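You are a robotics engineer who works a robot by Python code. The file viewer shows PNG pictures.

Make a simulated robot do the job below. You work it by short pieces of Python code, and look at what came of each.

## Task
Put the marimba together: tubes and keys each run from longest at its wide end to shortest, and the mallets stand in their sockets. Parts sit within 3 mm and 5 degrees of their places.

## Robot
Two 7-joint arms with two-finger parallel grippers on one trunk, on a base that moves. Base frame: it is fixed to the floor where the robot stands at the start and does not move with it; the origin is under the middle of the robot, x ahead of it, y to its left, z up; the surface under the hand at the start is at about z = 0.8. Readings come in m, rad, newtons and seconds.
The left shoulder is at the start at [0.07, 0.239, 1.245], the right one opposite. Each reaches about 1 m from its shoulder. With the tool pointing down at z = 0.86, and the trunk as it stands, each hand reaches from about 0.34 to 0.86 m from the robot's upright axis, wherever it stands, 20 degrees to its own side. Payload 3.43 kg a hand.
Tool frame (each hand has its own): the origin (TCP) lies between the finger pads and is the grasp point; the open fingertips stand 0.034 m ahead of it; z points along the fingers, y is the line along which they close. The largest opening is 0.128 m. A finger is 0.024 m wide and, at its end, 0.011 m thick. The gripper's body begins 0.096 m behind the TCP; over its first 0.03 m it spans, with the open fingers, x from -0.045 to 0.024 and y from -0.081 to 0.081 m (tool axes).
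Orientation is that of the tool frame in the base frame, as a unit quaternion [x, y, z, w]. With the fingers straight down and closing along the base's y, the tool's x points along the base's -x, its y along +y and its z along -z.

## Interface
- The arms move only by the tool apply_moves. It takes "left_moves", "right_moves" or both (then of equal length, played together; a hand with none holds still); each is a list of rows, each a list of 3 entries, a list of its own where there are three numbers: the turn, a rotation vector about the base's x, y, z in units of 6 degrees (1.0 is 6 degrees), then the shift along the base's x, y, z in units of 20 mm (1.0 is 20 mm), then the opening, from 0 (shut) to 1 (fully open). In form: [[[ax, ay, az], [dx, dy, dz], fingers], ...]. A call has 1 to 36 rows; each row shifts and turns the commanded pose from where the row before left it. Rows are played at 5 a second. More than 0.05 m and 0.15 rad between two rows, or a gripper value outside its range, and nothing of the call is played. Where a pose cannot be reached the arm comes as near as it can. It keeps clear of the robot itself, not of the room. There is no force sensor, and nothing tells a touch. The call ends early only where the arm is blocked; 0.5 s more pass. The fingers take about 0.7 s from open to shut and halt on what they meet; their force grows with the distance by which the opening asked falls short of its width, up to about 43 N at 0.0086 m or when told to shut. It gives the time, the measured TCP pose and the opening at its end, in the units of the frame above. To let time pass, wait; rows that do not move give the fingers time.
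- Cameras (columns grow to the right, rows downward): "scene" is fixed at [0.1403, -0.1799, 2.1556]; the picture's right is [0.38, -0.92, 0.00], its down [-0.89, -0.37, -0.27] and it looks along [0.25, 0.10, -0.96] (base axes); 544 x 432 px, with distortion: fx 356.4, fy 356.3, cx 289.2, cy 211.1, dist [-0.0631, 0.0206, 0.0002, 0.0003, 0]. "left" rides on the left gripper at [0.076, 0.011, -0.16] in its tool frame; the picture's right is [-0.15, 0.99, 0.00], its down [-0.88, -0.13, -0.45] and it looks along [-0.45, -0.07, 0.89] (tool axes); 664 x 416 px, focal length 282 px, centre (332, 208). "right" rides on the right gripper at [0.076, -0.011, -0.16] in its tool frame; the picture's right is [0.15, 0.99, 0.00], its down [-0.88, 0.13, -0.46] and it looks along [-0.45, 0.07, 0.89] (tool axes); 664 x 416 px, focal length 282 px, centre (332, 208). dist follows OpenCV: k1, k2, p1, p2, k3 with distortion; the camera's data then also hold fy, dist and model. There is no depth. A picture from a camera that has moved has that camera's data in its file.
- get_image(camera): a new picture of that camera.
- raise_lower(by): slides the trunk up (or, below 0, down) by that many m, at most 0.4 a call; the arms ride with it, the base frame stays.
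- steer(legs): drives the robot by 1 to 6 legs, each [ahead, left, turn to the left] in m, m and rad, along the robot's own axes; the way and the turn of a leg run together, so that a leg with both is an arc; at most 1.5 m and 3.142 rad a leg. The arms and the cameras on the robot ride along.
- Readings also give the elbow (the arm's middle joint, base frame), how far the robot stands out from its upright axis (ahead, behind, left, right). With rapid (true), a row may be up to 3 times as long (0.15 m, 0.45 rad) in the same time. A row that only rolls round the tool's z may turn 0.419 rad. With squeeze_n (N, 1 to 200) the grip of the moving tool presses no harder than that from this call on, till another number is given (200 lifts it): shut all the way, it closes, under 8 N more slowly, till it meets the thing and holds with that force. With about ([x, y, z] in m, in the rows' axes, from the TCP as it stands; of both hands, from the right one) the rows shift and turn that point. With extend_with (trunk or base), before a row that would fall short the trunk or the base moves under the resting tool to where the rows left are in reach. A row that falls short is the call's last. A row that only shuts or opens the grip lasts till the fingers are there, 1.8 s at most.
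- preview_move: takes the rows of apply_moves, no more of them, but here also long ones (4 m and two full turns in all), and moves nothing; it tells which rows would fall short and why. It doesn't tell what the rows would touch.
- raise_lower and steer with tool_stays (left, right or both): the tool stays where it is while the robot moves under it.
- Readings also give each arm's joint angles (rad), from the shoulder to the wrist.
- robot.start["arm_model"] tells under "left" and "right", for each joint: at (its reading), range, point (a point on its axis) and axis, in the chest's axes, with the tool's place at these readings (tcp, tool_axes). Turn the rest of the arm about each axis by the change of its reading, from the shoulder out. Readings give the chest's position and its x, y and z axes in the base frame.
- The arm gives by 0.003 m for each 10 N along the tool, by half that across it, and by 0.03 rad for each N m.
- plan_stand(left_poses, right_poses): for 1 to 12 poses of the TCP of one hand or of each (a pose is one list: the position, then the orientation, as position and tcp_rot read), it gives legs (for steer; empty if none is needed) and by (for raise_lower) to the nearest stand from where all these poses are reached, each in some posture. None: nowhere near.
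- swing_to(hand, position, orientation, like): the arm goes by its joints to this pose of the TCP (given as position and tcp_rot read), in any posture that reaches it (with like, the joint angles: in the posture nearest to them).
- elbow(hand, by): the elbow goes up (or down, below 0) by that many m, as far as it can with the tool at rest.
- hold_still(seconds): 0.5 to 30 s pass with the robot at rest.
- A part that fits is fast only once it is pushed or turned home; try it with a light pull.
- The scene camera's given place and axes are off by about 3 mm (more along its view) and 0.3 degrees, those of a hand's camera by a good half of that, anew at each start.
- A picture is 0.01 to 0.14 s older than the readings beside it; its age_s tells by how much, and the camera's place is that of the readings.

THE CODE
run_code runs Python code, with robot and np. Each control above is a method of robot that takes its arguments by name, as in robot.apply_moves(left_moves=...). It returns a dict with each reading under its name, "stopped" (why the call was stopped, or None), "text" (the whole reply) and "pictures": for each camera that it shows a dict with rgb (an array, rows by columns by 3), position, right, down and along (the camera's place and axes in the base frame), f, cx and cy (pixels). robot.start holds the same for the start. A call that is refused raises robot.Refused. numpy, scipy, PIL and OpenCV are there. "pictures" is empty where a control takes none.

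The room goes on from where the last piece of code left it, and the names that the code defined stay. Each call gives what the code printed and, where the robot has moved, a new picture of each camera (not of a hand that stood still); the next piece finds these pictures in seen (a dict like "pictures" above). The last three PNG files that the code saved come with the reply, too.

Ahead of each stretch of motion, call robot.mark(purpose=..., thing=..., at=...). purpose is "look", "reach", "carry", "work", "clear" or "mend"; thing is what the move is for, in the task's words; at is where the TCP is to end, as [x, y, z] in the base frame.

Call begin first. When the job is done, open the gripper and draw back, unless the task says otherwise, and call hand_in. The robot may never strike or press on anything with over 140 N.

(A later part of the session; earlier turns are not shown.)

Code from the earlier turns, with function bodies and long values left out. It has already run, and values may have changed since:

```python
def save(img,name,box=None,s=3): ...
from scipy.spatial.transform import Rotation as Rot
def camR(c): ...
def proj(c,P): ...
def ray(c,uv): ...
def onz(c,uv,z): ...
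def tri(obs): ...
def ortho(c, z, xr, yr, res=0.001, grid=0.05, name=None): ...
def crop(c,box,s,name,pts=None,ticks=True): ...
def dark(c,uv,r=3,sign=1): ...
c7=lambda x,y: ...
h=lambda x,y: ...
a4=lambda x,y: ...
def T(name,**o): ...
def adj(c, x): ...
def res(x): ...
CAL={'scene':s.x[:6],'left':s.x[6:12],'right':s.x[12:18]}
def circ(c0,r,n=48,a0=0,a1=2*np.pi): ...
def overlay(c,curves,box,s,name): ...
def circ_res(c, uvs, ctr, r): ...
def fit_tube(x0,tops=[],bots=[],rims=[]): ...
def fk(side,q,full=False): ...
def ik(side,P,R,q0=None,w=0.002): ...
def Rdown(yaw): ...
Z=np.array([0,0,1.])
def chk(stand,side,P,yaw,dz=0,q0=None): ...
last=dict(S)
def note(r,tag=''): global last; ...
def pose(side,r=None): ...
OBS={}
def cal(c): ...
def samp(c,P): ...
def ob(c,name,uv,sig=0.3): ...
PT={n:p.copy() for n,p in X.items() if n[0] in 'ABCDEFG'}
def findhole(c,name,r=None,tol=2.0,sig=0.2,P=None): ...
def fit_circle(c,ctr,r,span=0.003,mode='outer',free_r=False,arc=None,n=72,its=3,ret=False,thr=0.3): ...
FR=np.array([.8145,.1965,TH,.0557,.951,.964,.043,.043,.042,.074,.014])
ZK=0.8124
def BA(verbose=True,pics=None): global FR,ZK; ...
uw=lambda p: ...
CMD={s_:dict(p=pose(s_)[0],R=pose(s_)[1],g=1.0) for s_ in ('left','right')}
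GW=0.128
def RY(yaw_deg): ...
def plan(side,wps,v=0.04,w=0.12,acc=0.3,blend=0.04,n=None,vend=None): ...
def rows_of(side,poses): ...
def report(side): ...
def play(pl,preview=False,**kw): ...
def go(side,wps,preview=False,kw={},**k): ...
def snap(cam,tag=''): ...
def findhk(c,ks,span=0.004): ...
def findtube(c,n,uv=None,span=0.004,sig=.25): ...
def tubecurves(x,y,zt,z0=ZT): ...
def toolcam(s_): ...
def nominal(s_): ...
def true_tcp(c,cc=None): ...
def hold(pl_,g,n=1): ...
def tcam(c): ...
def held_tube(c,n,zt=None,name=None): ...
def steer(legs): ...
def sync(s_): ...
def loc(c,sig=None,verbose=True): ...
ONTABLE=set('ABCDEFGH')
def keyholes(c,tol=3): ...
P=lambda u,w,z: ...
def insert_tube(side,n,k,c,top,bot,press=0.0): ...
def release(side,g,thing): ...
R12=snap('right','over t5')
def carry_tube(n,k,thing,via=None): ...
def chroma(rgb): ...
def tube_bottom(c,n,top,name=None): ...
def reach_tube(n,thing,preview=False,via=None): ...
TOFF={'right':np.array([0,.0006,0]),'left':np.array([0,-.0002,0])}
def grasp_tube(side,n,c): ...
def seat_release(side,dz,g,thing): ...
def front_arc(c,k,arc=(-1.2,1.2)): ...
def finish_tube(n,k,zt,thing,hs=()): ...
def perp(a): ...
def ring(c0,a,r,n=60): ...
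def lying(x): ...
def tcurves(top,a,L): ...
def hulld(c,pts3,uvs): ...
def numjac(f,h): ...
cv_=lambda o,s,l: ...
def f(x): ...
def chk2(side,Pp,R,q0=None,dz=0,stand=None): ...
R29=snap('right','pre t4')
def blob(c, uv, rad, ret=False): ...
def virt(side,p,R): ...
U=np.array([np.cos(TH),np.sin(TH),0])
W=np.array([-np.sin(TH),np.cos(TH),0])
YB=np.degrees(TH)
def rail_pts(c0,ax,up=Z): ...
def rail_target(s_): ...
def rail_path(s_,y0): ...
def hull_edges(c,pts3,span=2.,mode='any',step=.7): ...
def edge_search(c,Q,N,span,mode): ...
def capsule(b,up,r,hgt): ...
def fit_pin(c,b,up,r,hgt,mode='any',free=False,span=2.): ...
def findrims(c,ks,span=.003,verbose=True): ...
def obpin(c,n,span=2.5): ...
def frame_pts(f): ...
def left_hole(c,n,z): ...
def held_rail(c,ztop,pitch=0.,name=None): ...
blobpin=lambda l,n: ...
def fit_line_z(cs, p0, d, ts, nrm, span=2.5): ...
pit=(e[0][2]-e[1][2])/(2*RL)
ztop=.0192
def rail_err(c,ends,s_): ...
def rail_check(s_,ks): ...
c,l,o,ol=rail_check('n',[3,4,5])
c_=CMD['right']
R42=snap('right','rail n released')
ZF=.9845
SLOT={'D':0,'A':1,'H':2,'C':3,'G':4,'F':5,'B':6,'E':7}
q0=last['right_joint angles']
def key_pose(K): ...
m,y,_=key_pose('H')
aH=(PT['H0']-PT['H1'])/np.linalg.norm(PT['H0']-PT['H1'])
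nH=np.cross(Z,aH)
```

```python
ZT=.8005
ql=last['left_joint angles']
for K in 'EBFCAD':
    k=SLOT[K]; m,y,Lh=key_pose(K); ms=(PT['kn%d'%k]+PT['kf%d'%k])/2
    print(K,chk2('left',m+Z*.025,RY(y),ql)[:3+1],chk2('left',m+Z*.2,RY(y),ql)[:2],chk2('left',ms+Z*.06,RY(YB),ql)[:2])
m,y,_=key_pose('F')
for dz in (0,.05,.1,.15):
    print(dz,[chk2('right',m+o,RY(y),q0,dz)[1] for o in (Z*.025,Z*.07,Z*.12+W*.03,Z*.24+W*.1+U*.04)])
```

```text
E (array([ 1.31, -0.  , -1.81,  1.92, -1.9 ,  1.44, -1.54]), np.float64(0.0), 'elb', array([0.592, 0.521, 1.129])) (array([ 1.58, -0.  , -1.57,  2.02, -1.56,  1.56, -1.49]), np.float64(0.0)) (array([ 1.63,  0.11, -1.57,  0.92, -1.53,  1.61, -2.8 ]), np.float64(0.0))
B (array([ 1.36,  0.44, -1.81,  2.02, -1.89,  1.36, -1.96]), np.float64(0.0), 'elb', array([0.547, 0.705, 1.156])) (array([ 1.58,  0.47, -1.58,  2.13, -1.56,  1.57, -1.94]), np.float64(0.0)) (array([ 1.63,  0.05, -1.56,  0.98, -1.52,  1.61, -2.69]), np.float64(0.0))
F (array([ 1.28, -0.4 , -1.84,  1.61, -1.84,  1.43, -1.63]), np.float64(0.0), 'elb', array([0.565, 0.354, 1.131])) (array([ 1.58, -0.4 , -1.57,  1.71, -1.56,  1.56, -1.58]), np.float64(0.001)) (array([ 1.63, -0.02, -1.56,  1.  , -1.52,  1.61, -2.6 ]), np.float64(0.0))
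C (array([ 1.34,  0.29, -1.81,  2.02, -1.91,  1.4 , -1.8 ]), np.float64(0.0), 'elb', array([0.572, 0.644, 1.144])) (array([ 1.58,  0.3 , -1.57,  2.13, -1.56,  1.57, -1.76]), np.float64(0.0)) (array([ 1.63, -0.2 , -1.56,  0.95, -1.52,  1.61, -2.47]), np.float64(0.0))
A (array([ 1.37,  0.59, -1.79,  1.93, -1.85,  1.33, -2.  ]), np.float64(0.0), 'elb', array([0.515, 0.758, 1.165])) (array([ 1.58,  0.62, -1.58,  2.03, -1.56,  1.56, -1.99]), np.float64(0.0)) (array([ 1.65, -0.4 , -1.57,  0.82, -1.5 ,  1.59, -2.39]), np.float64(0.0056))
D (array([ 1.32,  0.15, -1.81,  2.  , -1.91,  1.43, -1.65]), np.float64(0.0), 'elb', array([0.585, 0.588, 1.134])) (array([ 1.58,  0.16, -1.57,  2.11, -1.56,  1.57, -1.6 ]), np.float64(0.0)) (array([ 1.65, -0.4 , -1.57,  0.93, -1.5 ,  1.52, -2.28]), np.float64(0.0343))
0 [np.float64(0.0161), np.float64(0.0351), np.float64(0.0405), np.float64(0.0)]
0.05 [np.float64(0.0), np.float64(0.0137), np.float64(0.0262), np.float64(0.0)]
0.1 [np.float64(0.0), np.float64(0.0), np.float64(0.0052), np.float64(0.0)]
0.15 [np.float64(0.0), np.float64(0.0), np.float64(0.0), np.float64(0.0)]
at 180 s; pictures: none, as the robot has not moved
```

```python
for k in range(8):
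    PT['kn%d'%k]+=U*.0002-W*.0006; PT['kf%d'%k]+=U*.0001-W*.0003
ZG=.8388
def pre_key(K,g=.046,off=0.):
    m,y,_=key_pose(K); m=m+RY(y)[:,0]*-off; return np.r_[m[:2],.888],RY(y),g/GW
pE,RE,gE=pre_key('E'); pG,RG,gG=pre_key('G')
cl,cr=CMD['left']['p'],CMD['right']['p']
wl=[(P(.50,.50,1.09),RY(YB+25),None),(pE+Z*.07,RE,gE),(pE,None,None)]
wr=[(cr+Z*.07,None,None),(pG+W*.14+Z*.17,RG,gG),(pG+Z*.06,None,None),(pG,None,None)]
pb=plan('right',wr,blend=.045,v=.036); pa=plan('left',wl,blend=.05,v=.036,n=len(pb)+2)
for k in range(0,len(pb),2): print(uw(pa[k][0]),uw(pb[k][0]))
play({'left':pa,'right':pb},preview=True)
pF,RF,gF=pre_key('F')
go('left',[(pF+Z*.15,RF,None),(pF-Z*.05,None,None),(pF+Z*.15,None,None)],preview=True)
```

```text
[0.6583 0.7671 1.1296] [0.643  0.4622 1.0071]
[0.6447 0.7442 1.1262] [0.6433 0.4614 1.0473]
[0.6186 0.7001 1.1197] [0.6545 0.4183 1.0703]
[0.5899 0.6517 1.1125] [0.6723 0.3504 1.0677]
[0.5612 0.6033 1.1053] [0.6901 0.2826 1.0651]
[0.5325 0.5549 1.0981] [0.7079 0.2147 1.0625]
[0.5054 0.508  1.0862] [0.7257 0.1469 1.06  ]
[0.4837 0.4664 1.058 ] [0.738  0.0829 1.0448]
[0.4649 0.4276 1.0211] [0.7391 0.027  1.004 ]
[0.4461 0.3888 0.9842] [ 0.7391 -0.0276  0.9603]
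[0.4336 0.363  0.9408] [ 0.7391 -0.0442  0.9085]
[0.4328 0.3613 0.9014] [ 0.7391 -0.0442  0.888 ]
25 every row is in reach
30 left hand would fall short: row 9, 10, 11, 12, 13, 14, 15, 16, 17, 18, 19, 20, 21 (row 9: the arm would meet the other arm; short by 0.034 m and 0.07 rad; the last pose is in reach with the trunk moved by 0.1 m; with extend_with the robot looks for a place from which the rows are in reach)
at 180 s; pictures: scene
```

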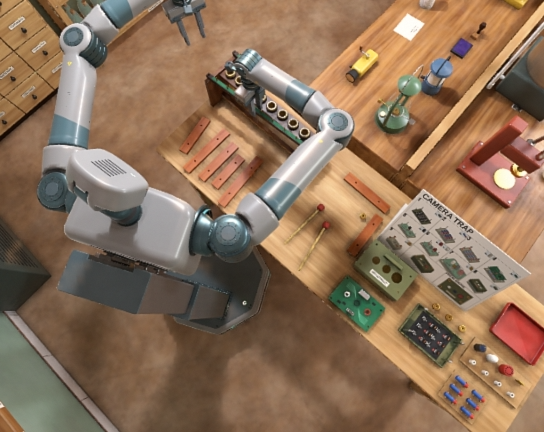

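```python
robot.mark(purpose='reach',thing='longest key',at=[pE[0],pE[1],ZG])
play({'left':pa,'right':pb})
L12,R43=snap('left','over E'),snap('right','over G')
def keyholes(c,tol=3):
    out=[]; cc=cal(c)
    for n in list(PT):
        if len(n)==2 and n[0] in ONTABLE:
            dep=(PT[n]-cc['position'])@cc['along']
            if c['cam']!='scene' and 0<dep<.3:
                uv=proj(cc,PT[n])
                if not(8<uv[0]<656 and 8<uv[1]<285): continue
                u0=findhole(c,n,tol=tol+1)
                if u0 is None: continue
                ctr,r_,q=fit_circle(cc,onz(cc,u0,PT[n][2]),.0036,span=.0018,mode='up',free_r=True,n=36)
                if q>.75 and abs(r_-.0035)<.0006: ob(c,n,proj(cc,ctr),.2); out.append((n,round(r_*1000,2)))
                else: OBS.pop((c['i'],n))
            elif findhole(c,n,tol=tol) is not None: out.append(n)
    return out
for c in (L12,R43): print(keyholes(c)); loc(c)
```

```text
left at [0.5286 0.1933 0.8877] err mm [-1.2  0.4 -0.3] rot mrad [0. 0. 2.] grip 0.0464 q [1.4, -0.01, -1.775, 1.986, -1.813, 1.457, -1.491] elb [0.5994, 0.5191, 1.1696] ch [0.1459, 0.2546, 1.2494]
right at [ 0.6789 -0.2942  0.8902] err mm [-1.2 -1.6  2.2] rot mrad [ 5.6 -1.   0.4] grip 0.0456 q [1.251, 1.471, -1.553, 1.719, -1.648, 1.276, -0.831] elb [0.3667, -0.382, 1.2252] ch [0.1459, 0.2546, 1.2494]
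[('A0', np.float64(3.6)), ('B0', np.float64(3.68)), ('B1', np.float64(3.68)), ('C0', np.float64(3.66)), ('C1', np.float64(3.74)), ('D1', np.float64(3.79)), ('E0', np.float64(3.58)), ('E1', np.float64(3.57)), ('F0', np.float64(3.6)), ('F1', np.float64(3.72)), 'G1']
loc [-0.4 -0.3  1.6 -0.7 -0.8  0.3] n 11 rms 0.11 {}
[('G0', np.float64(3.56)), ('G1', np.float64(3.6)), ('H1', np.float64(3.57))]
loc [ 0.6  0.6  1.  -0.2  0.5 -0.6] n 3 rms 0.07 {}
at 186 s; pictures: scene, right, left
```

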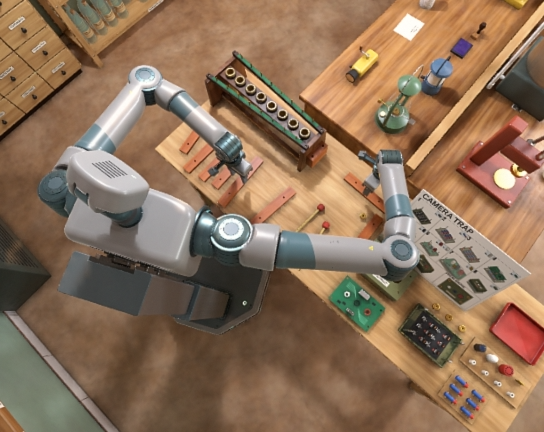

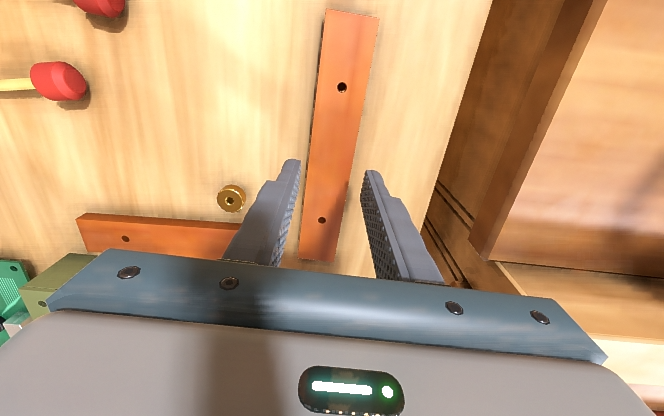

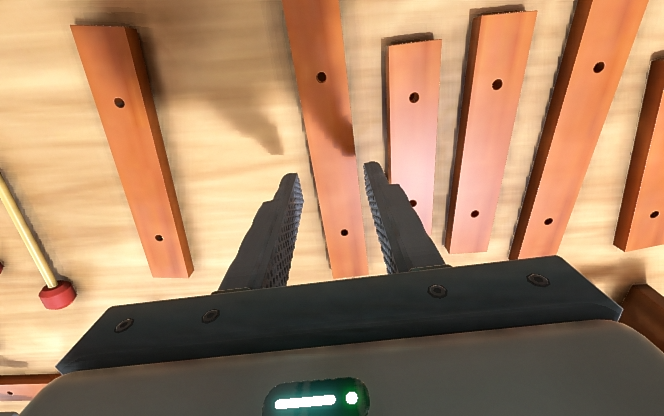

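```python
BA(False); print(FR,CAL['left']*1000,CAL['right']*1000)
def grasp_key(side,K,c,off=0.,dw=0.):
    m,y,_=key_pose(K); R0_=RY(y); m=m-R0_[:,0]*off+R0_[:,1]*dw
    p,R=true_tcp(c); tip=p+R@(TOFF[side]+[0,0,.034]); tipc=CMD[side]['p']+CMD[side]['R'][:,2]*.034
    print('tip-cmd',(tip-tipc)*1000,'rot',Rot.from_matrix(R@R0_.T).as_rotvec()*1000)
    g=np.r_[m[:2],ZG]-(tip-tipc)*[1,1,.6]
    pl_=plan(side,[(g+Z*.022,R0_,None),(g,None,None)],v=.016,acc=.4,blend=.005)
    play({side:hold(hold(pl_,pl_[-1][2]),.027/GW)})
    ONTABLE.discard(K)
    return snap(side,'grip '+K)
def held_key(c,K,off=0.,name=None,prev=None):
    tc=tcam(c); Lh=key_pose(K)[2]; z=.0245; hs=[]
    for i,sg in enumerate((1,-1)):
        p0=np.array([off+sg*Lh/2,0,z]) if prev is None else prev[i]
        if prev is None: p0=onz(tc,dark(c,proj(tc,p0),8),z)
        ctr,r_,q=fit_circle(tc,p0,.0036,span=.0018 if prev is None else .0012,mode='up' if prev is None else 'outer',free_r=False,n=36); hs.append((proj(tc,ctr),q))
    a,b=[onz(tc,h_[0],z) for h_ in hs]; z2=tc['position'][2]+(z-tc['position'][2])*Lh/np.linalg.norm(a-b)
    if prev is not None: z2=prev[0][2]
    a,b=[onz(tc,h_[0],z2) for h_ in hs]; print('held',K,a*1000,b*1000,'q',[round(h_[1],2) for h_ in hs])
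    if name: overlay(tc,[circ(a,.0036,16),circ(b,.0036,16)],(270,40,410,280),5,name)
    return [a,b]
L13=grasp_key('left','E',L12); hk=held_key(L13,'E',name='a.png'); print(pose('left')[0][2]-ZK)
```

```text
[ 0.8161  0.1962 -0.347   0.056   0.9503  0.9625  0.044   0.044   0.0434  0.0715  0.0165] [-0.1946 -0.7726 -0.1131  0.7205  0.4559  0.6013] [ 0.2479  1.0489  0.3143 -0.8706  2.9298  0.8359]
tip-cmd [-0.4015 -1.8457 -0.8601] rot [2.1581 0.9197 3.1018]
left at [0.5297 0.195  0.84  ] err mm [-0.5  0.2  0.7] rot mrad [-2.   0.3  2. ] grip 0.0371 q [1.333, -0.007, -1.843, 1.937, -1.895, 1.412, -1.515] elb [0.5965, 0.5195, 1.1418] ch [0.1456, 0.2547, 1.2494]
held E [68.4805  0.1113 24.8018] [-69.3326  -0.2498  24.8018] q [np.float64(0.86), np.float64(0.94)]
0.025527551308203167
at 188 s; pictures: scene, left, a.png
```

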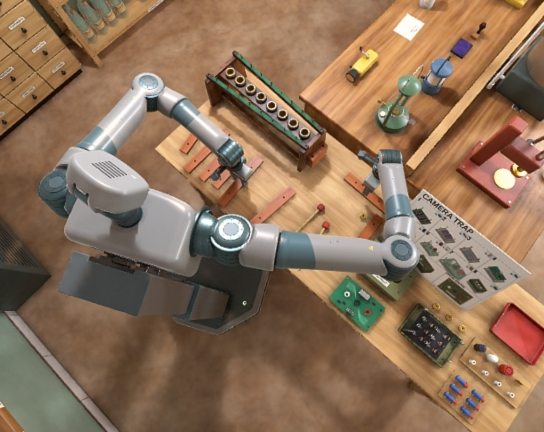

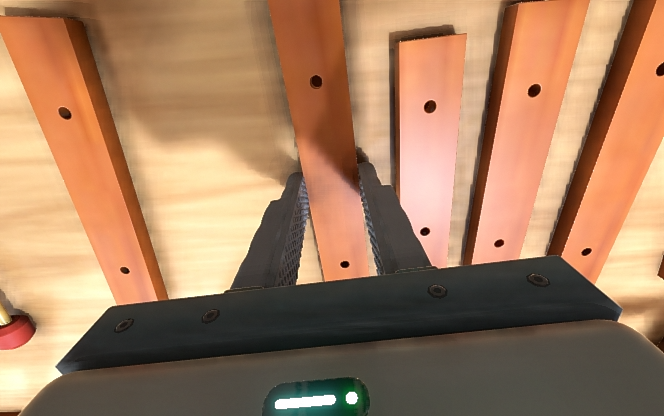

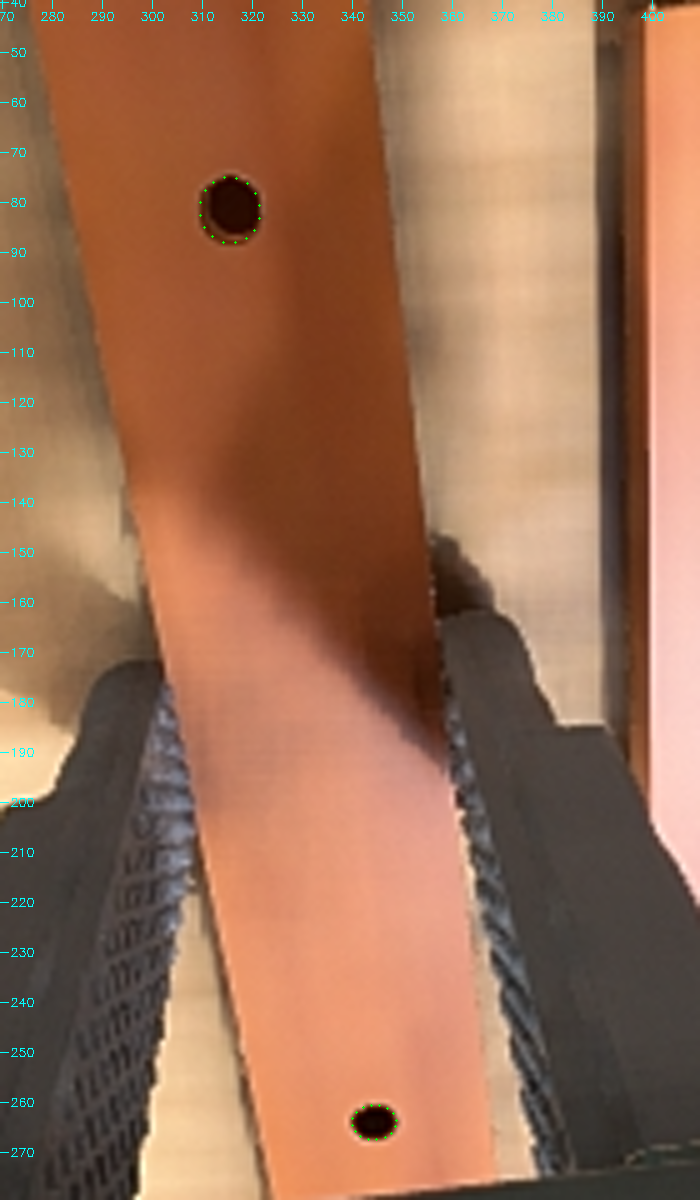

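```python
ZPIN=1.003; KT=.014
def slot_pose(k,hk,zb):
    A,B=PT['kn%d'%k],PT['kf%d'%k]; d=B-A; yaw=np.arctan2(d[1],d[0]); dh=hk[1]-hk[0]
    R=Rdown(yaw); dw=R@dh; R=Rdown(yaw+(yaw-np.arctan2(dw[1],dw[0])))
    return np.r_[((A+B)/2)[:2],zb]-R@((hk[0]+hk[1])/2+[0,0,KT]),R
def carry_key(side,K,hk,thing,mid=None,preview=False,bias=np.zeros(3)):
    k=SLOT[K]; hov,R=slot_pose(k,hk,ZPIN+.007); hov=hov+bias; c_=CMD[side]['p']; half=key_pose(K)[2]*.91
    u0=c_@U; um=max(min(u0+.05,.60-half),u0) if u0<.55 else u0
    wps=[(c_+Z*.07,None,None)]+(mid or [(P(um,(c_@W)*.55+(hov@W)*.45,1.06),R,None)])+[(hov+Z*.018,R,None),(hov,None,None)]
    pl_=plan(side,wps,v=.032,w=.11,blend=.04); ctr=(hk[0]+hk[1])/2
    worst=1
    for (pa_,Ra,_),(pb_,Rb,_) in zip(pl_[:-1],pl_[1:]):
        for t in (0,.33,.66):
            p_=pa_*(1-t)+pb_*t
            for x in np.linspace(-half,half,9):
                for y in (-.033,.033):
                    q=uw(p_+Ra@(ctr+[x,y,KT]))
                    if .60<q[0]<.80 and .20<q[1]<.72: worst=min(worst,q[2]-ZPIN)
    print('rows',len(pl_),'clear over pins',round(worst,4)); assert worst>.004
    if preview: return play({side:pl_},preview=True)
    robot.mark(purpose='carry',thing=thing,at=(hov-Z*.025).tolist()); play({side:pl_})
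    return snap(side,'hover '+K)
def find_rail_pins(c,ks,verbose=True):
    cc=cal(c); out=[]
    for k in ks:
        for s_ in 'nf':
            n='k%s%d'%(s_,k); uv=proj(cc,PT[n])
            if not(15<uv[0]<650 and 12<uv[1]<255): continue
            b0=PT[n]-Z*.009; b,_,_,q=fit_pin(cc,b0,Z,.0024,.0185,'any',False,2.5); e=uw(b-b0)[:2]*1000; out.append((n,np.round(e,1).tolist(),round(q,2)))
            if q>.8 and np.linalg.norm(e)<1.8: ob(c,n,proj(cc,b+Z*.009),.45)
    if verbose: print(out)
def key_err(c,K,hk):
    k=SLOT[K]; p,R=true_tcp(c); o=[p+R@(h_+[0,0,KT])-np.r_[PT['k%s%d'%(s_,k)][:2],ZF] for h_,s_ in zip(hk,'nf')]
    print('hole bottom - pin base (u,w,z): near',np.round(uw(o[0])*1000,2),'far',np.round(uw(o[1])*1000,2)); return o
def show_hover(c,K,hk,name='a.png'):
    k=SLOT[K]; p,R=true_tcp(c); cc=cal(c)
    cur=[circ(p+R@h_,.0036,14) for h_ in hk]+[capsule(PT['k%s%d'%(s_,j)]-Z*.009,Z,.0024,.0185)[::8] for s_ in 'nf' for j in range(max(k-2,0),min(k+3,8)) if j!=k]+[circ(PT['q%d'%j],.0141,24) for j in range(8) if j!=k]
    overlay(cc,cur,(130,30,530,290),3.5,name)
    uv=proj(cc,p+R@hk[0]).astype(int); crop(c,(uv[0]-16,uv[1]-16,uv[0]+17,uv[1]+17),14,'b.png',pts=[proj(cc,PT['kn%d'%k]+Z*.008)],ticks=False)
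carry_key('left','E',hk,'longest key',preview=True)
L14=carry_key('left','E',hk,'longest key')
keyholes(L14); findrims(L14,[6,5,4]); loc(L14); find_rail_pins(L14,[6,5]); loc(L14); held_key(L14,'E',prev=hk); o=key_err(L14,'E',hk); show_hover(L14,'E',hk)
```

```text
rows 22 clear over pins 0.0059
22 every row is in reach
rows 22 clear over pins 0.0059
left at [0.8831 0.3793 1.0498] err mm [ 0.6 -0.9  1. ] rot mrad [ 3.9 -0.7  2.7] grip 0.0371 q [1.628, 0.126, -1.569, 0.972, -1.534, 1.607, -2.759] elb [0.6039, 0.5792, 1.2754] ch [0.1467, 0.255, 1.2487]
90 [(6, [-0.7, -0.4], np.float64(14.0), np.float64(0.9)), (5, [-0.6, -0.2], np.float64(14.0), np.float64(1.0)), (4, [-0.7, -0.2], np.float64(14.0), np.float64(1.0))]
loc [ 0.6  0.4 -0.  -0.2  0.2 -0.1] n 3 rms 0.05 {}
[('kn6', [-0.2, 0.2], np.float64(0.86)), ('kf6', [-0.8, 3.5], np.float64(0.76)), ('kn5', [-0.2, 0.0], np.float64(0.88)), ('kf5', [0.1, 0.7], np.float64(0.93))]
loc [ 0.4  0.4  0.2 -0.2  0.2  0.1] n 6 rms 0.21 {}
held E [68.4582  0.157  24.8018] [-69.3133  -0.2451  24.8018] q [np.float64(0.86), np.float64(0.94)]
hole bottom - pin base (u,w,z): near [ 1.96 -1.07 26.3 ] far [ 1.91 -0.58 25.75]
at 193 s; pictures: scene, left, a.png, b.png
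```

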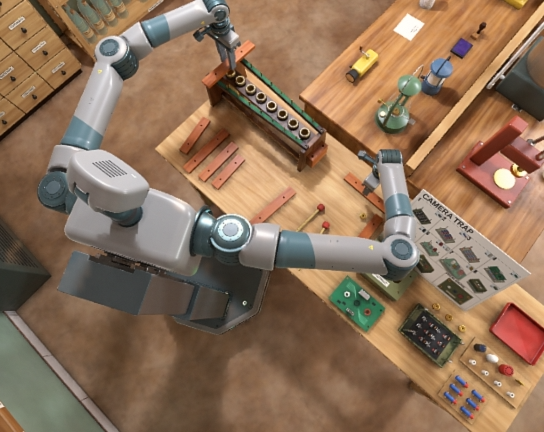

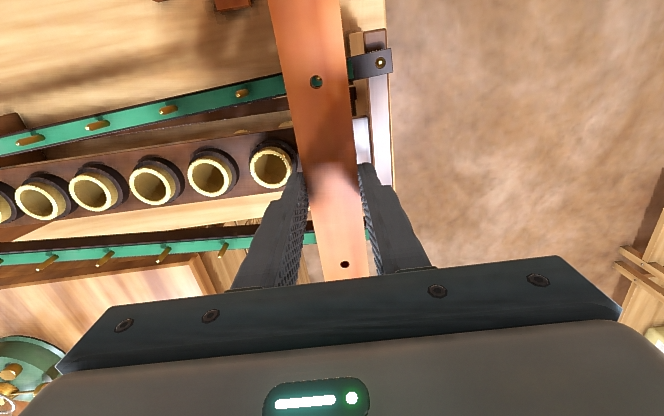

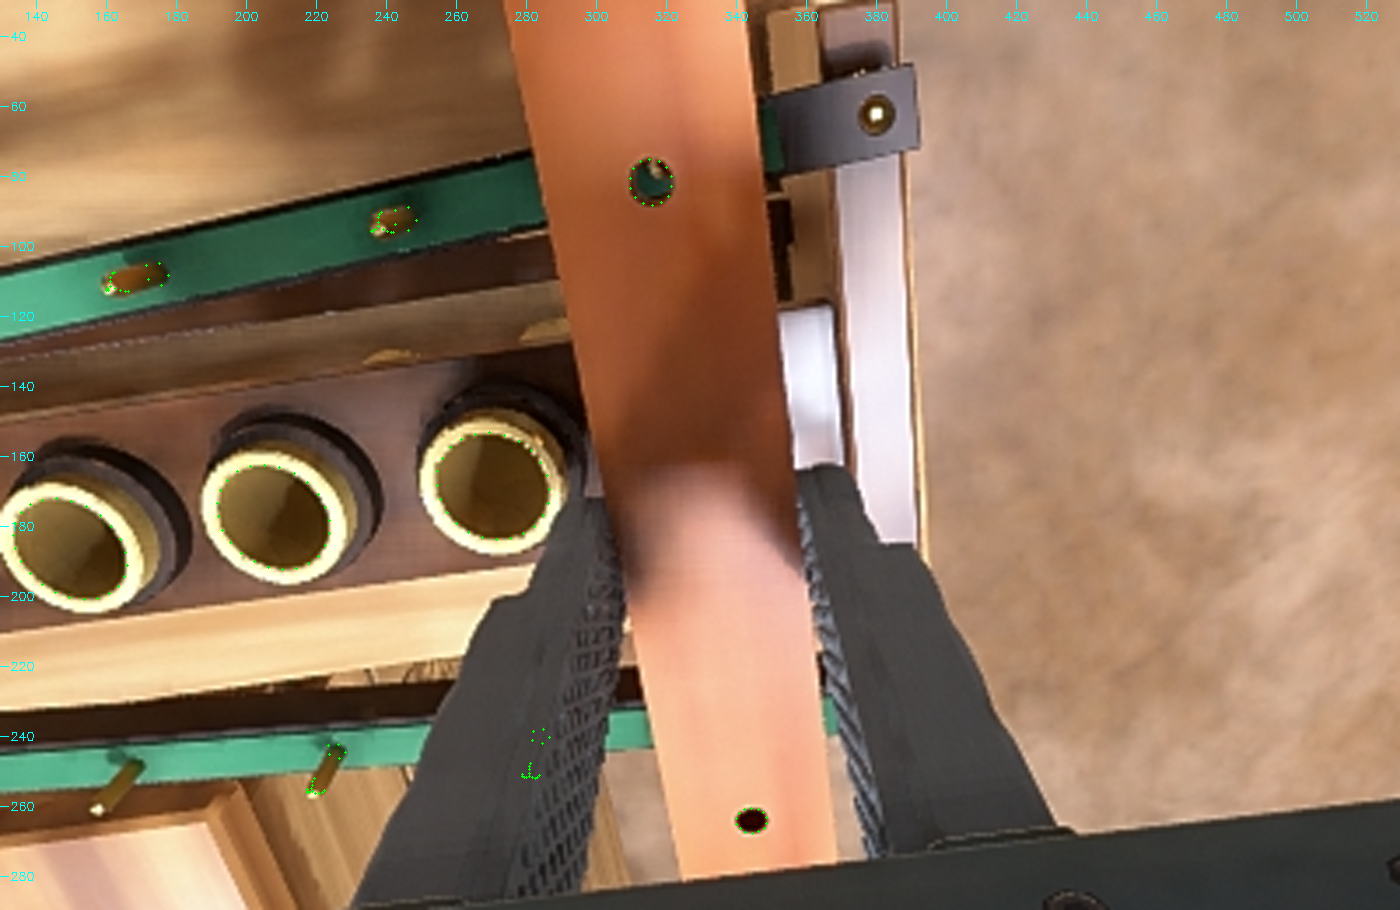

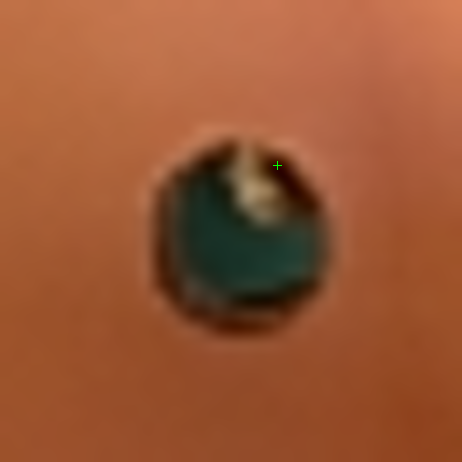

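```python
def key_look(side,K,hk,rims,pins):
    c=snap(side); findrims(c,rims,verbose=False); 
    if any(i==c['i'] for i,_ in OBS): loc(c,verbose=False)
    find_rail_pins(c,pins,verbose=False); keyholes(c); loc(c); held_key(c,K,prev=hk); return c,key_err(c,K,hk)
def key_correct(side,o,dz,Lh,v=.003):
    e=(o[0]+o[1])/2; yaw=((o[1]-o[0])@W)/Lh; c_=CMD[side]
    R=Rot.from_rotvec([0,0,-yaw if abs(yaw)>.004 else 0]).as_matrix()@c_['R']; p0=c_['p']-e*[1,1,0]
    wps=[(p0-Z*min(dz,.003),R,None)]+([(p0-Z*dz,None,None)] if dz>.003 else [])
    go(side,wps,v=v,acc=.6,blend=.001)
key_correct('left',o,.005,.138)
c,o=key_look('left','E',hk,[6,5,4],[6,5]); show_hover(c,'E',hk)
```

```text
left at [0.8816 0.3808 1.0434] err mm [ 0.6 -0.8 -0.4] rot mrad [ 3.9 -0.7  2.7] grip 0.0371 q [1.621, 0.134, -1.571, 0.988, -1.536, 1.602, -2.751] elb [0.6031, 0.5824, 1.2743] ch [0.1467, 0.255, 1.2487]
loc [-0.7  0.8  0.7 -0.2 -0.1  0.3] n 6 rms 0.29 {'kf5': [-0.7, -0.1]}
held E [68.3794  0.0894 24.8018] [-69.3199  -0.2327  24.8018] q [np.float64(0.89), np.float64(0.94)]
hole bottom - pin base (u,w,z): near [-0.52 -0.8  20.93] far [-0.58 -0.1  20.54]
at 194 s; pictures: scene, left, a.png, b.png
```

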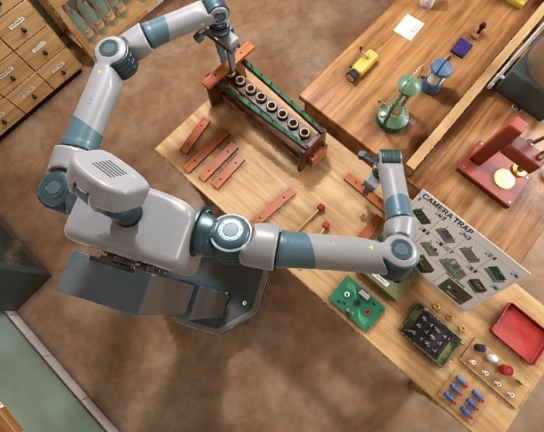

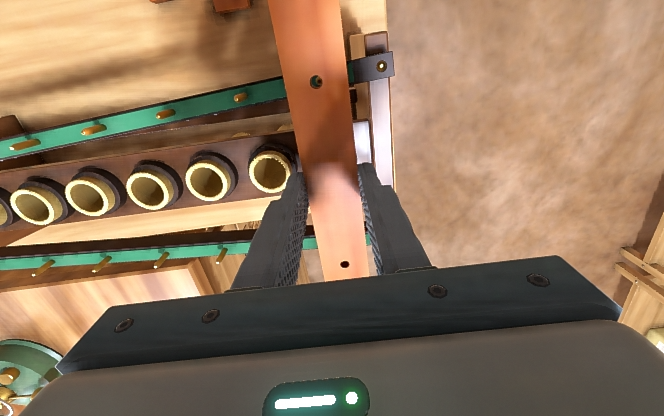

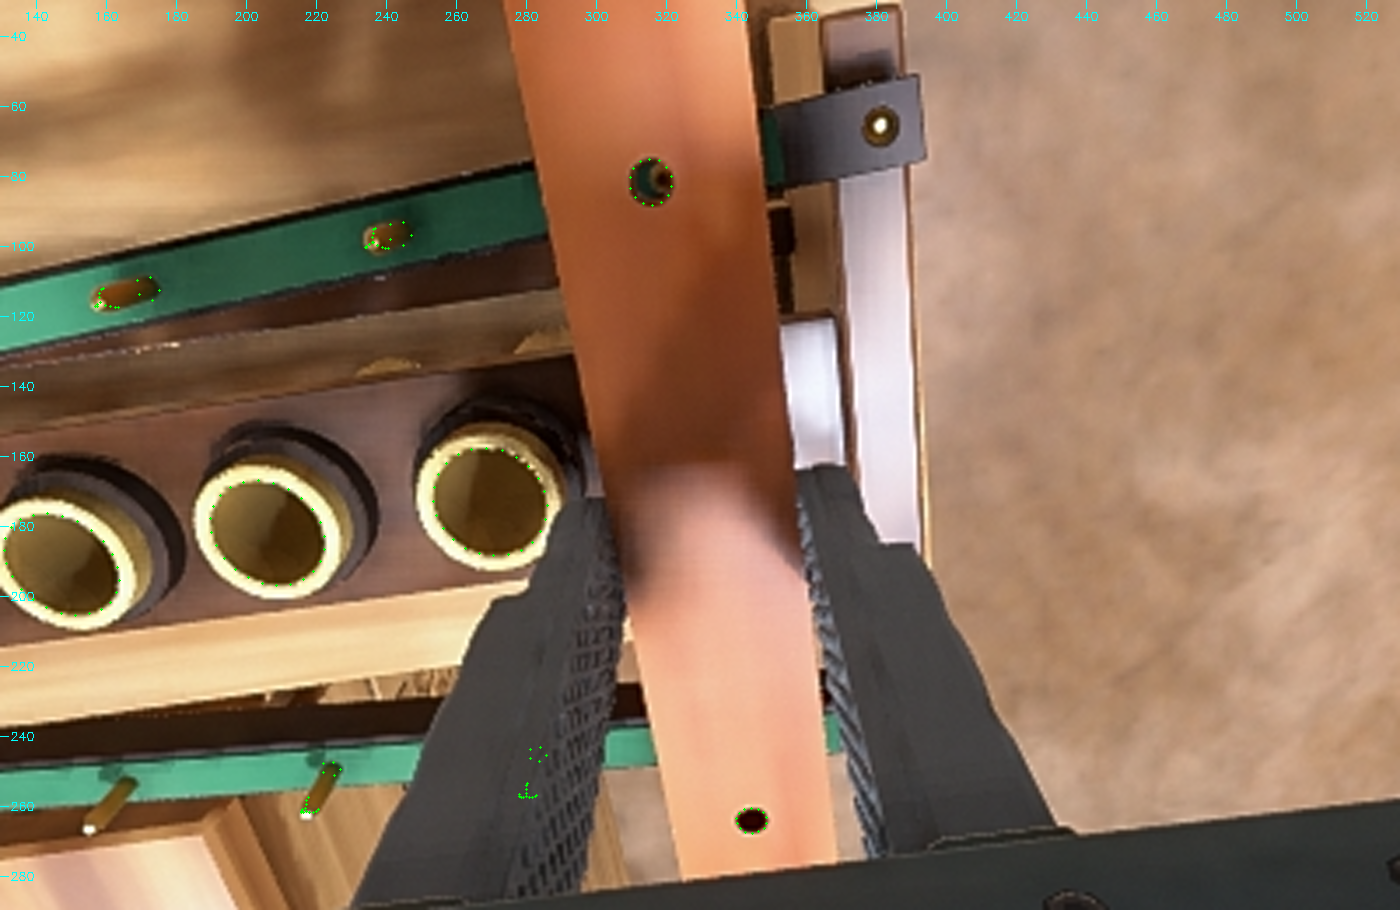

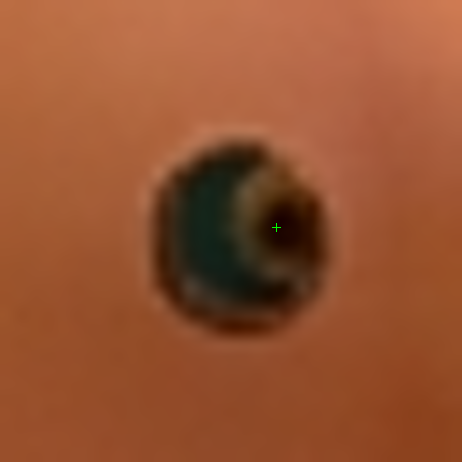

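```python
for k in range(8): PT['kf%d'%k]+=W*.0004
o[1]=o[1]-W*.0004
key_correct('left',o,.0105,1e3)
c,o=key_look('left','E',hk,[6,5,4],[6,5]); dz=(o[0][2]+o[1][2])/2
assert dz<.0125 and abs(o[0][2]-o[1][2])<.0025
go('left',[(CMD['left']['p']-Z*(dz+.001),None,None)],v=.004,acc=.6)
c,o=key_look('left','E',hk,[6,5,4],[6,5]); show_hover(c,'E',hk)
```

```text
left at [0.882  0.3814 1.0334] err mm [ 0.3 -0.7  0.1] rot mrad [ 3.9 -0.7  2.7] grip 0.0371 q [1.607, 0.133, -1.576, 0.983, -1.543, 1.588, -2.756] elb [0.6056, 0.5809, 1.2662] ch [0.1467, 0.2551, 1.2487]
loc [ 0.4 -0.   0.3  0.2  0.4 -0.1] n 5 rms 0.19 {}
held E [68.4721  0.1457 24.8018] [-69.3109  -0.238   24.8018] q [np.float64(0.94), np.float64(0.89)]
hole bottom - pin base (u,w,z): near [0.5  0.39 9.96] far [0.44 0.53 9.57]
left at [0.8806 0.3814 1.0239] err mm [-1.1 -0.7  1.4] rot mrad [ 2.  -0.3  2.7] grip 0.0371 q [1.595, 0.134, -1.581, 0.988, -1.55, 1.576, -2.752] elb [0.6039, 0.5799, 1.2601] ch [0.1466, 0.255, 1.2487]
loc [-0.8 -0.4 -0.3  0.4 -0.1 -0.3] n 5 rms 0.2 {}
held E [68.5341  0.3369 24.8018] [-69.374   -0.179   24.8018] q [np.float64(0.69), np.float64(0.92)]
hole bottom - pin base (u,w,z): near [-0.05  0.03  0.67] far [-0.1   0.16  0.4 ]
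at 197 s; pictures: scene, left, a.png, b.png
```

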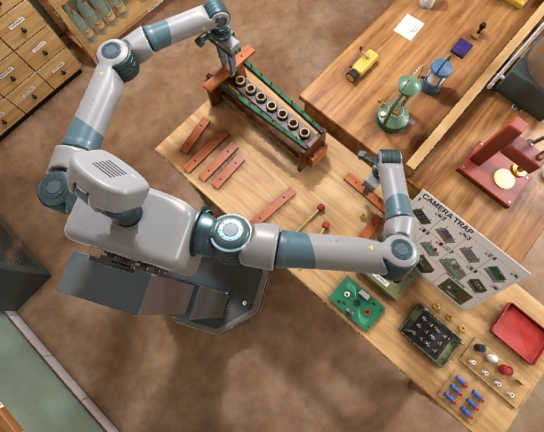

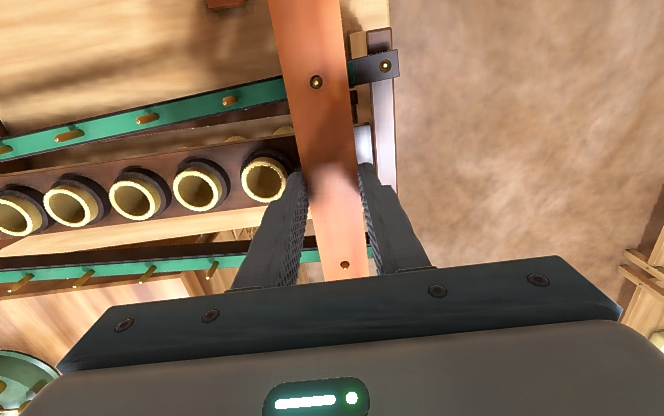

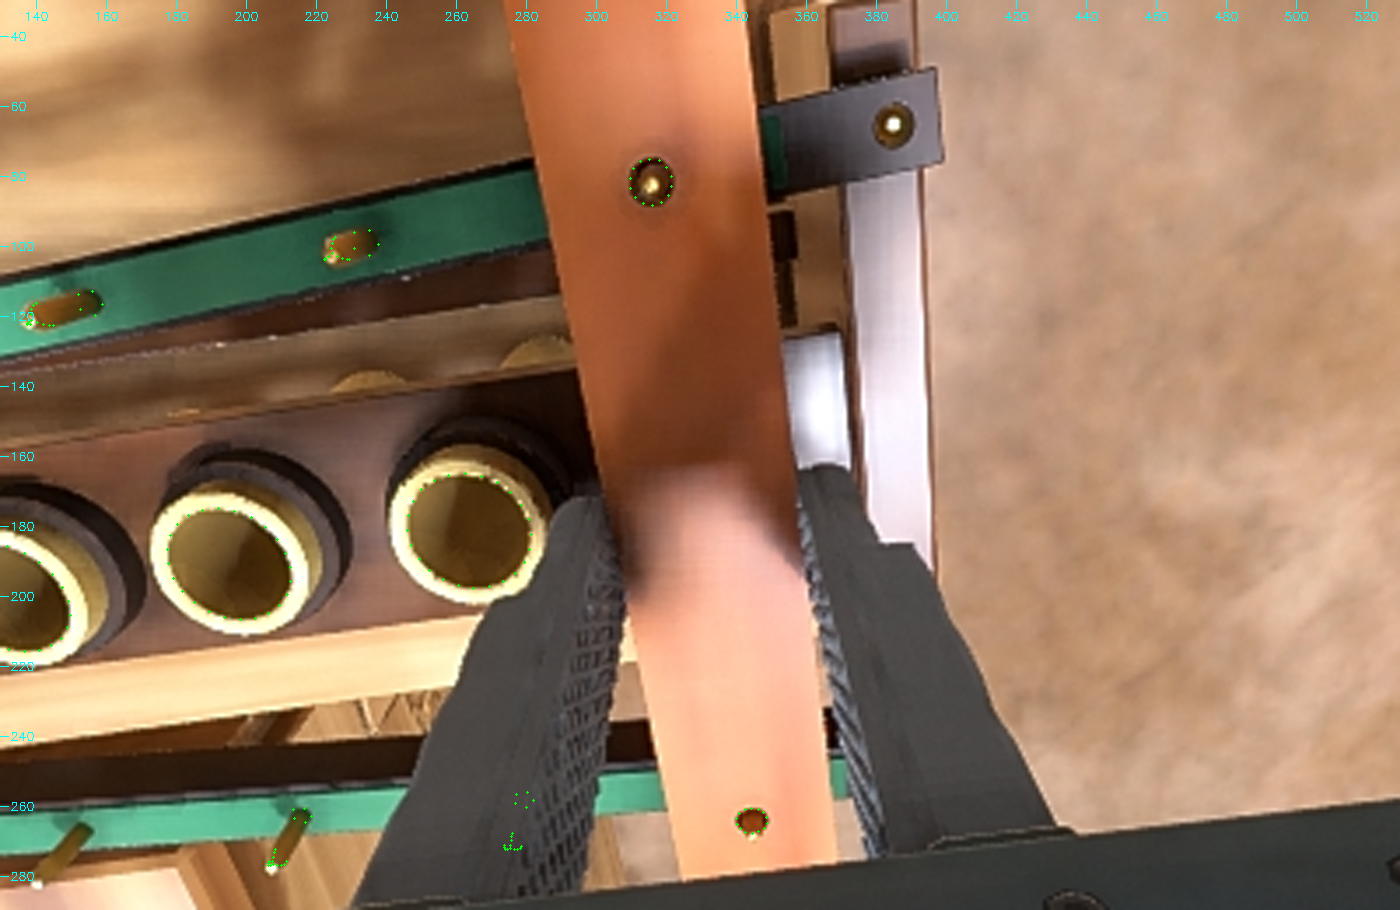

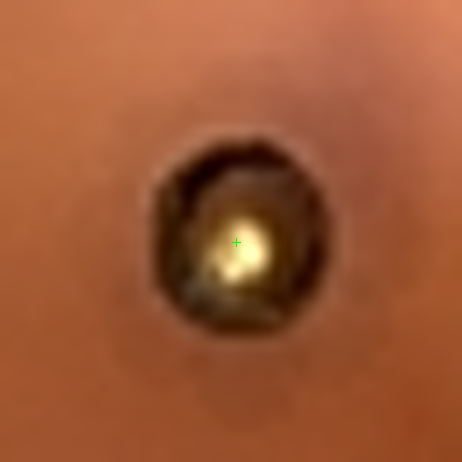

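```python
def release_key(side,thing):
    c_=CMD[side]; robot.mark(purpose='clear',thing=thing,at=(c_['p']+Z*.055).tolist())
    play({side:[(c_['p']+Z*.001,c_['R'],.0425/GW)]})
def reach_key(side,K,thing,g=.046,off=0.,mid=None,preview=False):
    p_,R_,g_=pre_key(K,g,off); c_=CMD[side]['p']
    wps=[(c_+Z*.06,None,None)]+(mid or [(P(.49,(c_@W)*.3+(p_@W)*.7,1.06),R_,g_)])+[(p_+Z*.05,R_,g_),(p_,None,None)]
    pl_=plan(side,wps,v=.036,blend=.04)
    if preview: return play({side:pl_},preview=True)
    robot.mark(purpose='reach',thing=thing,at=[p_[0],p_[1],ZG]); play({side:pl_})
    c=snap(side,'over '+K); print(keyholes(c)); loc(c); return c
def hover_key(side,K,hk,thing,rims,pins,mid=None):
    c=carry_key(side,K,hk,thing,mid); findrims(c,rims); keyholes(c)
    if any(i==c['i'] for i,_ in OBS): loc(c,verbose=False)
    find_rail_pins(c,pins); loc(c); held_key(c,K,prev=hk); o=key_err(c,K,hk); show_hover(c,K,hk); return c,o
release_key('left','longest key')
c=reach_key('left','B','second key')
assert (c['i'],'B0') in OBS or (c['i'],'B1') in OBS
c=grasp_key('left','B',c); hk=held_key(c,'B'); assert .035<last['left_grip_width']<.039
c,o=hover_key('left','B',hk,'second key',[5,4,3],[5,4])
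```

```text
left at [0.8824 0.382  1.0239] err mm [ 0.7 -0.1  0.4] rot mrad [2.3 1.6 2.7] grip 0.042 q [1.595, 0.134, -1.581, 0.983, -1.548, 1.578, -2.756] elb [0.6039, 0.5799, 1.2601] ch [0.1466, 0.255, 1.2487]
left at [0.5996 0.3814 0.8873] err mm [ 1.3  1.  -0.7] rot mrad [0.7 3.9 0.4] grip 0.0461 q [1.396, 0.463, -1.73, 2.086, -1.826, 1.445, -1.948] elb [0.5486, 0.7144, 1.1772] ch [0.1458, 0.2558, 1.2491]
[('A0', np.float64(3.66)), ('A1', np.float64(3.75)), ('B0', np.float64(3.62)), ('C1', np.float64(3.69)), ('D0', np.float64(3.56)), ('D1', np.float64(3.66))]
loc [-1.  -0.6 -0.1  0.3 -0.  -0.5] n 6 rms 0.08 {}
tip-cmd [ 0.8418 -0.4761 -0.8806] rot [0.245  3.3222 1.5156]
left at [0.5968 0.3815 0.8403] err mm [-0.6  0.6  1. ] rot mrad [0.7 3.9 0.4] grip 0.037 q [1.342, 0.45, -1.789, 2.042, -1.906, 1.388, -1.955] elb [0.5452, 0.7098, 1.1477] ch [0.1458, 0.2554, 1.2467]
held B [65.2413  0.2076 24.3971] [-65.9623  -0.0652  24.3971] q [np.float64(0.53), np.float64(1.0)]
rows 18 clear over pins 0.0052
left at [0.8628 0.3271 1.0485] err mm [-0.7 -0.5  0.1] rot mrad [2.6 3.6 0.1] grip 0.037 q [1.627, 0.072, -1.569, 1.025, -1.525, 1.604, -2.653] elb [0.6068, 0.5547, 1.2756] ch [0.148, 0.254, 1.2505]
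96 [(5, [-1.2, 0.1], np.float64(14.1), np.float64(0.94)), (4, [-1.2, 0.0], np.float64(14.0), np.float64(1.0)), (3, [-1.2, -0.1], np.float64(14.0), np.float64(1.0))]
[('kn5', [-0.4, -0.1], np.float64(0.96)), ('kf5', [1.0, -1.4], np.float64(0.81)), ('kn4', [-0.4, -0.0], np.float64(0.94)), ('kf4', [0.2, 0.2], np.float64(0.98))]
loc [ 0.4  0.9  0.9 -0.1  0.  -0.2] n 7 rms 0.47 {'kf5': [1.3, -1.0]}
held B [65.0987  0.1024 24.3971] [-65.9401  -0.0614  24.3971] q [np.float64(0.78), np.float64(1.0)]
hole bottom - pin base (u,w,z): near [ 0.24 -1.16 24.72] far [ 0.13 -1.09 24.22]
at 208 s; pictures: scene, left, a.png, b.png
```

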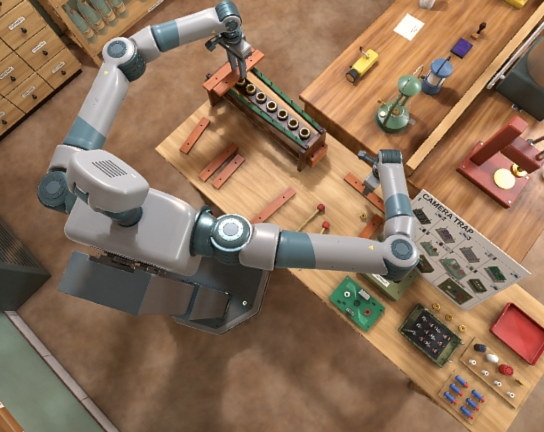

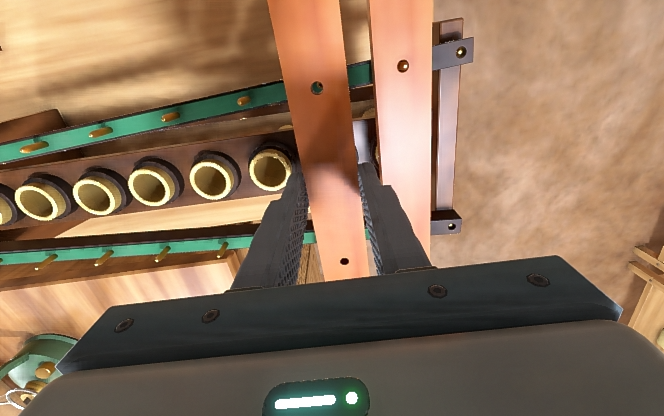

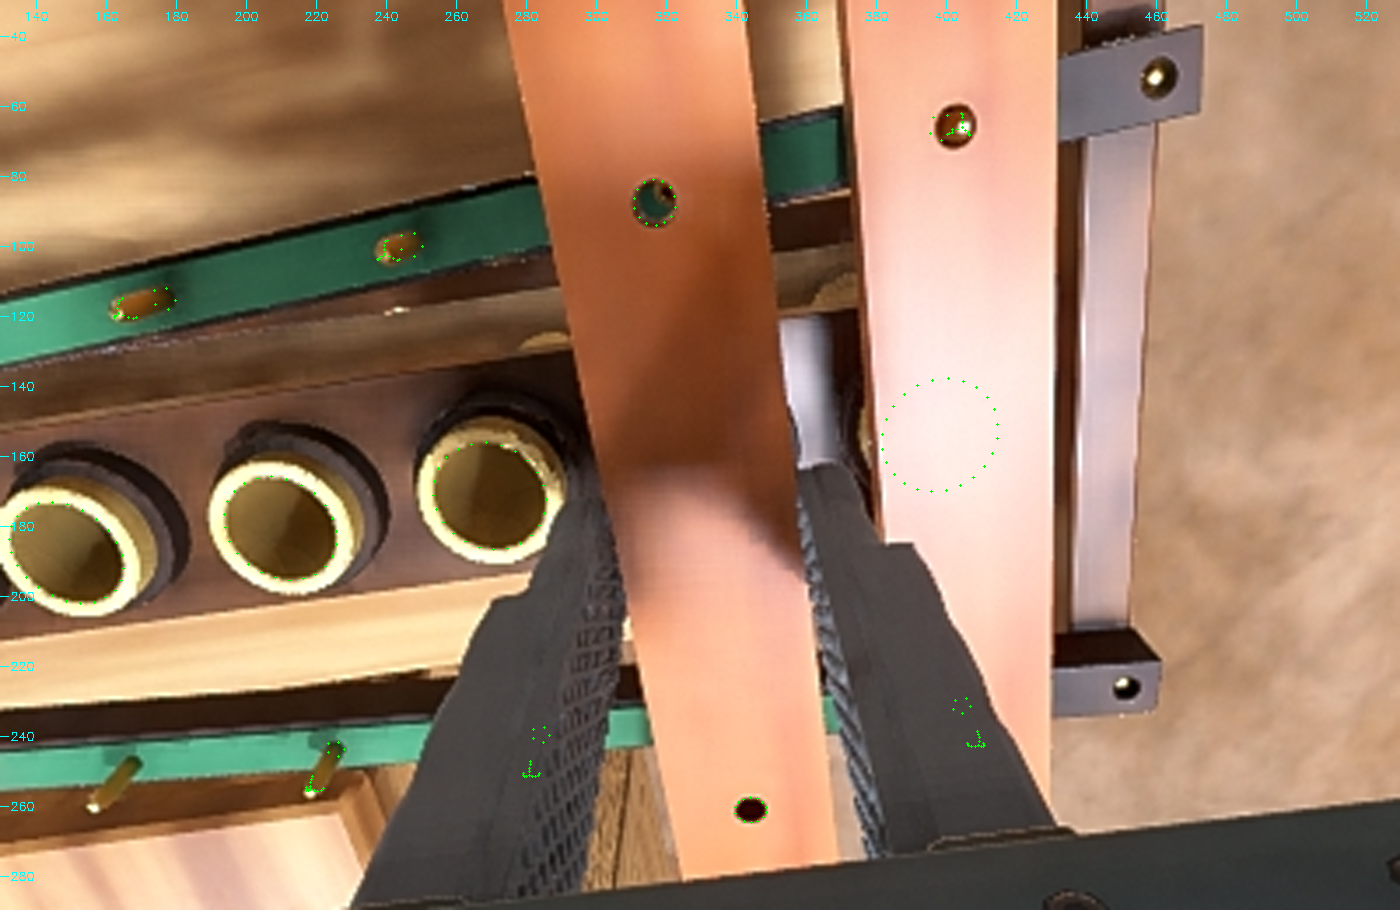

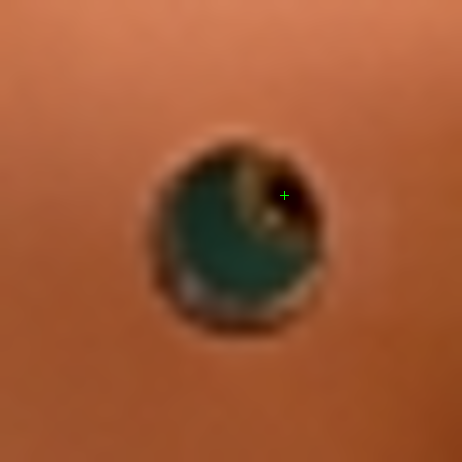

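```python
_frp=find_rail_pins
def find_rail_pins(c,ks,verbose=True):
    _frp(c,ks,verbose)
    for key in [k for k in OBS if k[0]==c['i'] and k[1][0]=='k']:
        u_,v_=OBS[key][0]
        if 236<u_<445 and v_>155: del OBS[key]
find_rail_pins(c,[5,4],False); loc(c); o=key_err(c,'B',hk)
def seat_key(side,K,hk,o,rims,pins):
    key_correct(side,o,(o[0][2]+o[1][2])/2-.0105,key_pose(K)[2])
    c,o=key_look(side,K,hk,rims,pins); dz=(o[0][2]+o[1][2])/2; h2=held_key(c,K,prev=hk)
    assert dz<.0128 and abs(o[0][2]-o[1][2])<.0025 and np.linalg.norm(h2[1]-hk[1])<.0008, 'not on'
    go(side,[(CMD[side]['p']-Z*(dz+.001),None,None)],v=.004,acc=.6)
    c,o=key_look(side,K,hk,rims,pins); show_hover(c,K,hk); assert max(o[0][2],o[1][2])<.002,'high'
    return c,o
c,o=seat_key('left','B',hk,o,[5,4,3],[5,4])
release_key('left','second key')
reach_key('left','F','third key',preview=True)
```

```text
loc [ 0.4  0.9  1.  -0.3  0.1  0.2] n 6 rms 0.18 {}
hole bottom - pin base (u,w,z): near [ 0.3  -1.2  24.74] far [ 0.2  -1.18 24.26]
left at [0.8629 0.3298 1.035 ] err mm [-0.8  1.   0.6] rot mrad [2.6 3.6 0.1] grip 0.037 q [1.609, 0.073, -1.578, 1.026, -1.534, 1.588, -2.655] elb [0.6078, 0.5569, 1.2704] ch [0.1481, 0.254, 1.2505]
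loc [-1.   0.2  0.5  0.1 -0.3 -0.2] n 5 rms 0.22 {}
held B [65.021   0.1207 24.3971] [-65.9289  -0.0664  24.3971] q [np.float64(0.92), np.float64(0.94)]
hole bottom - pin base (u,w,z): near [ 0.27  0.42 12.23] far [ 0.17  0.52 11.41]
held B [65.021   0.1207 24.3971] [-65.9289  -0.0664  24.3971] q [np.float64(0.92), np.float64(0.94)]
left at [0.8634 0.3286 1.0251] err mm [-0.3 -0.2  3.5] rot mrad [2.3 1.6 0.1] grip 0.037 q [1.595, 0.077, -1.583, 1.03, -1.545, 1.571, -2.655] elb [0.6072, 0.5563, 1.261] ch [0.1469, 0.254, 1.2507]
loc [-0.7  0.3  0.6 -0.  -0.2 -0.2] n 5 rms 0.16 {}
held B [65.3361  0.1822 24.3971] [-65.9536  -0.1529  24.3971] q [np.float64(0.69), np.float64(0.94)]
hole bottom - pin base (u,w,z): near [0.33 0.87 0.44] far [0.22 0.69 0.16]
left at [0.865  0.3282 1.0227] err mm [ 1.3 -0.6  0.1] rot mrad [2.3 1.6 0.1] grip 0.0419 q [1.593, 0.075, -1.585, 1.028, -1.546, 1.573, -2.655] elb [0.6055, 0.5539, 1.2623] ch [0.1474, 0.2543, 1.2506]
22 every row is in reach
at 213 s; pictures: scene, left, a.png, b.png
```

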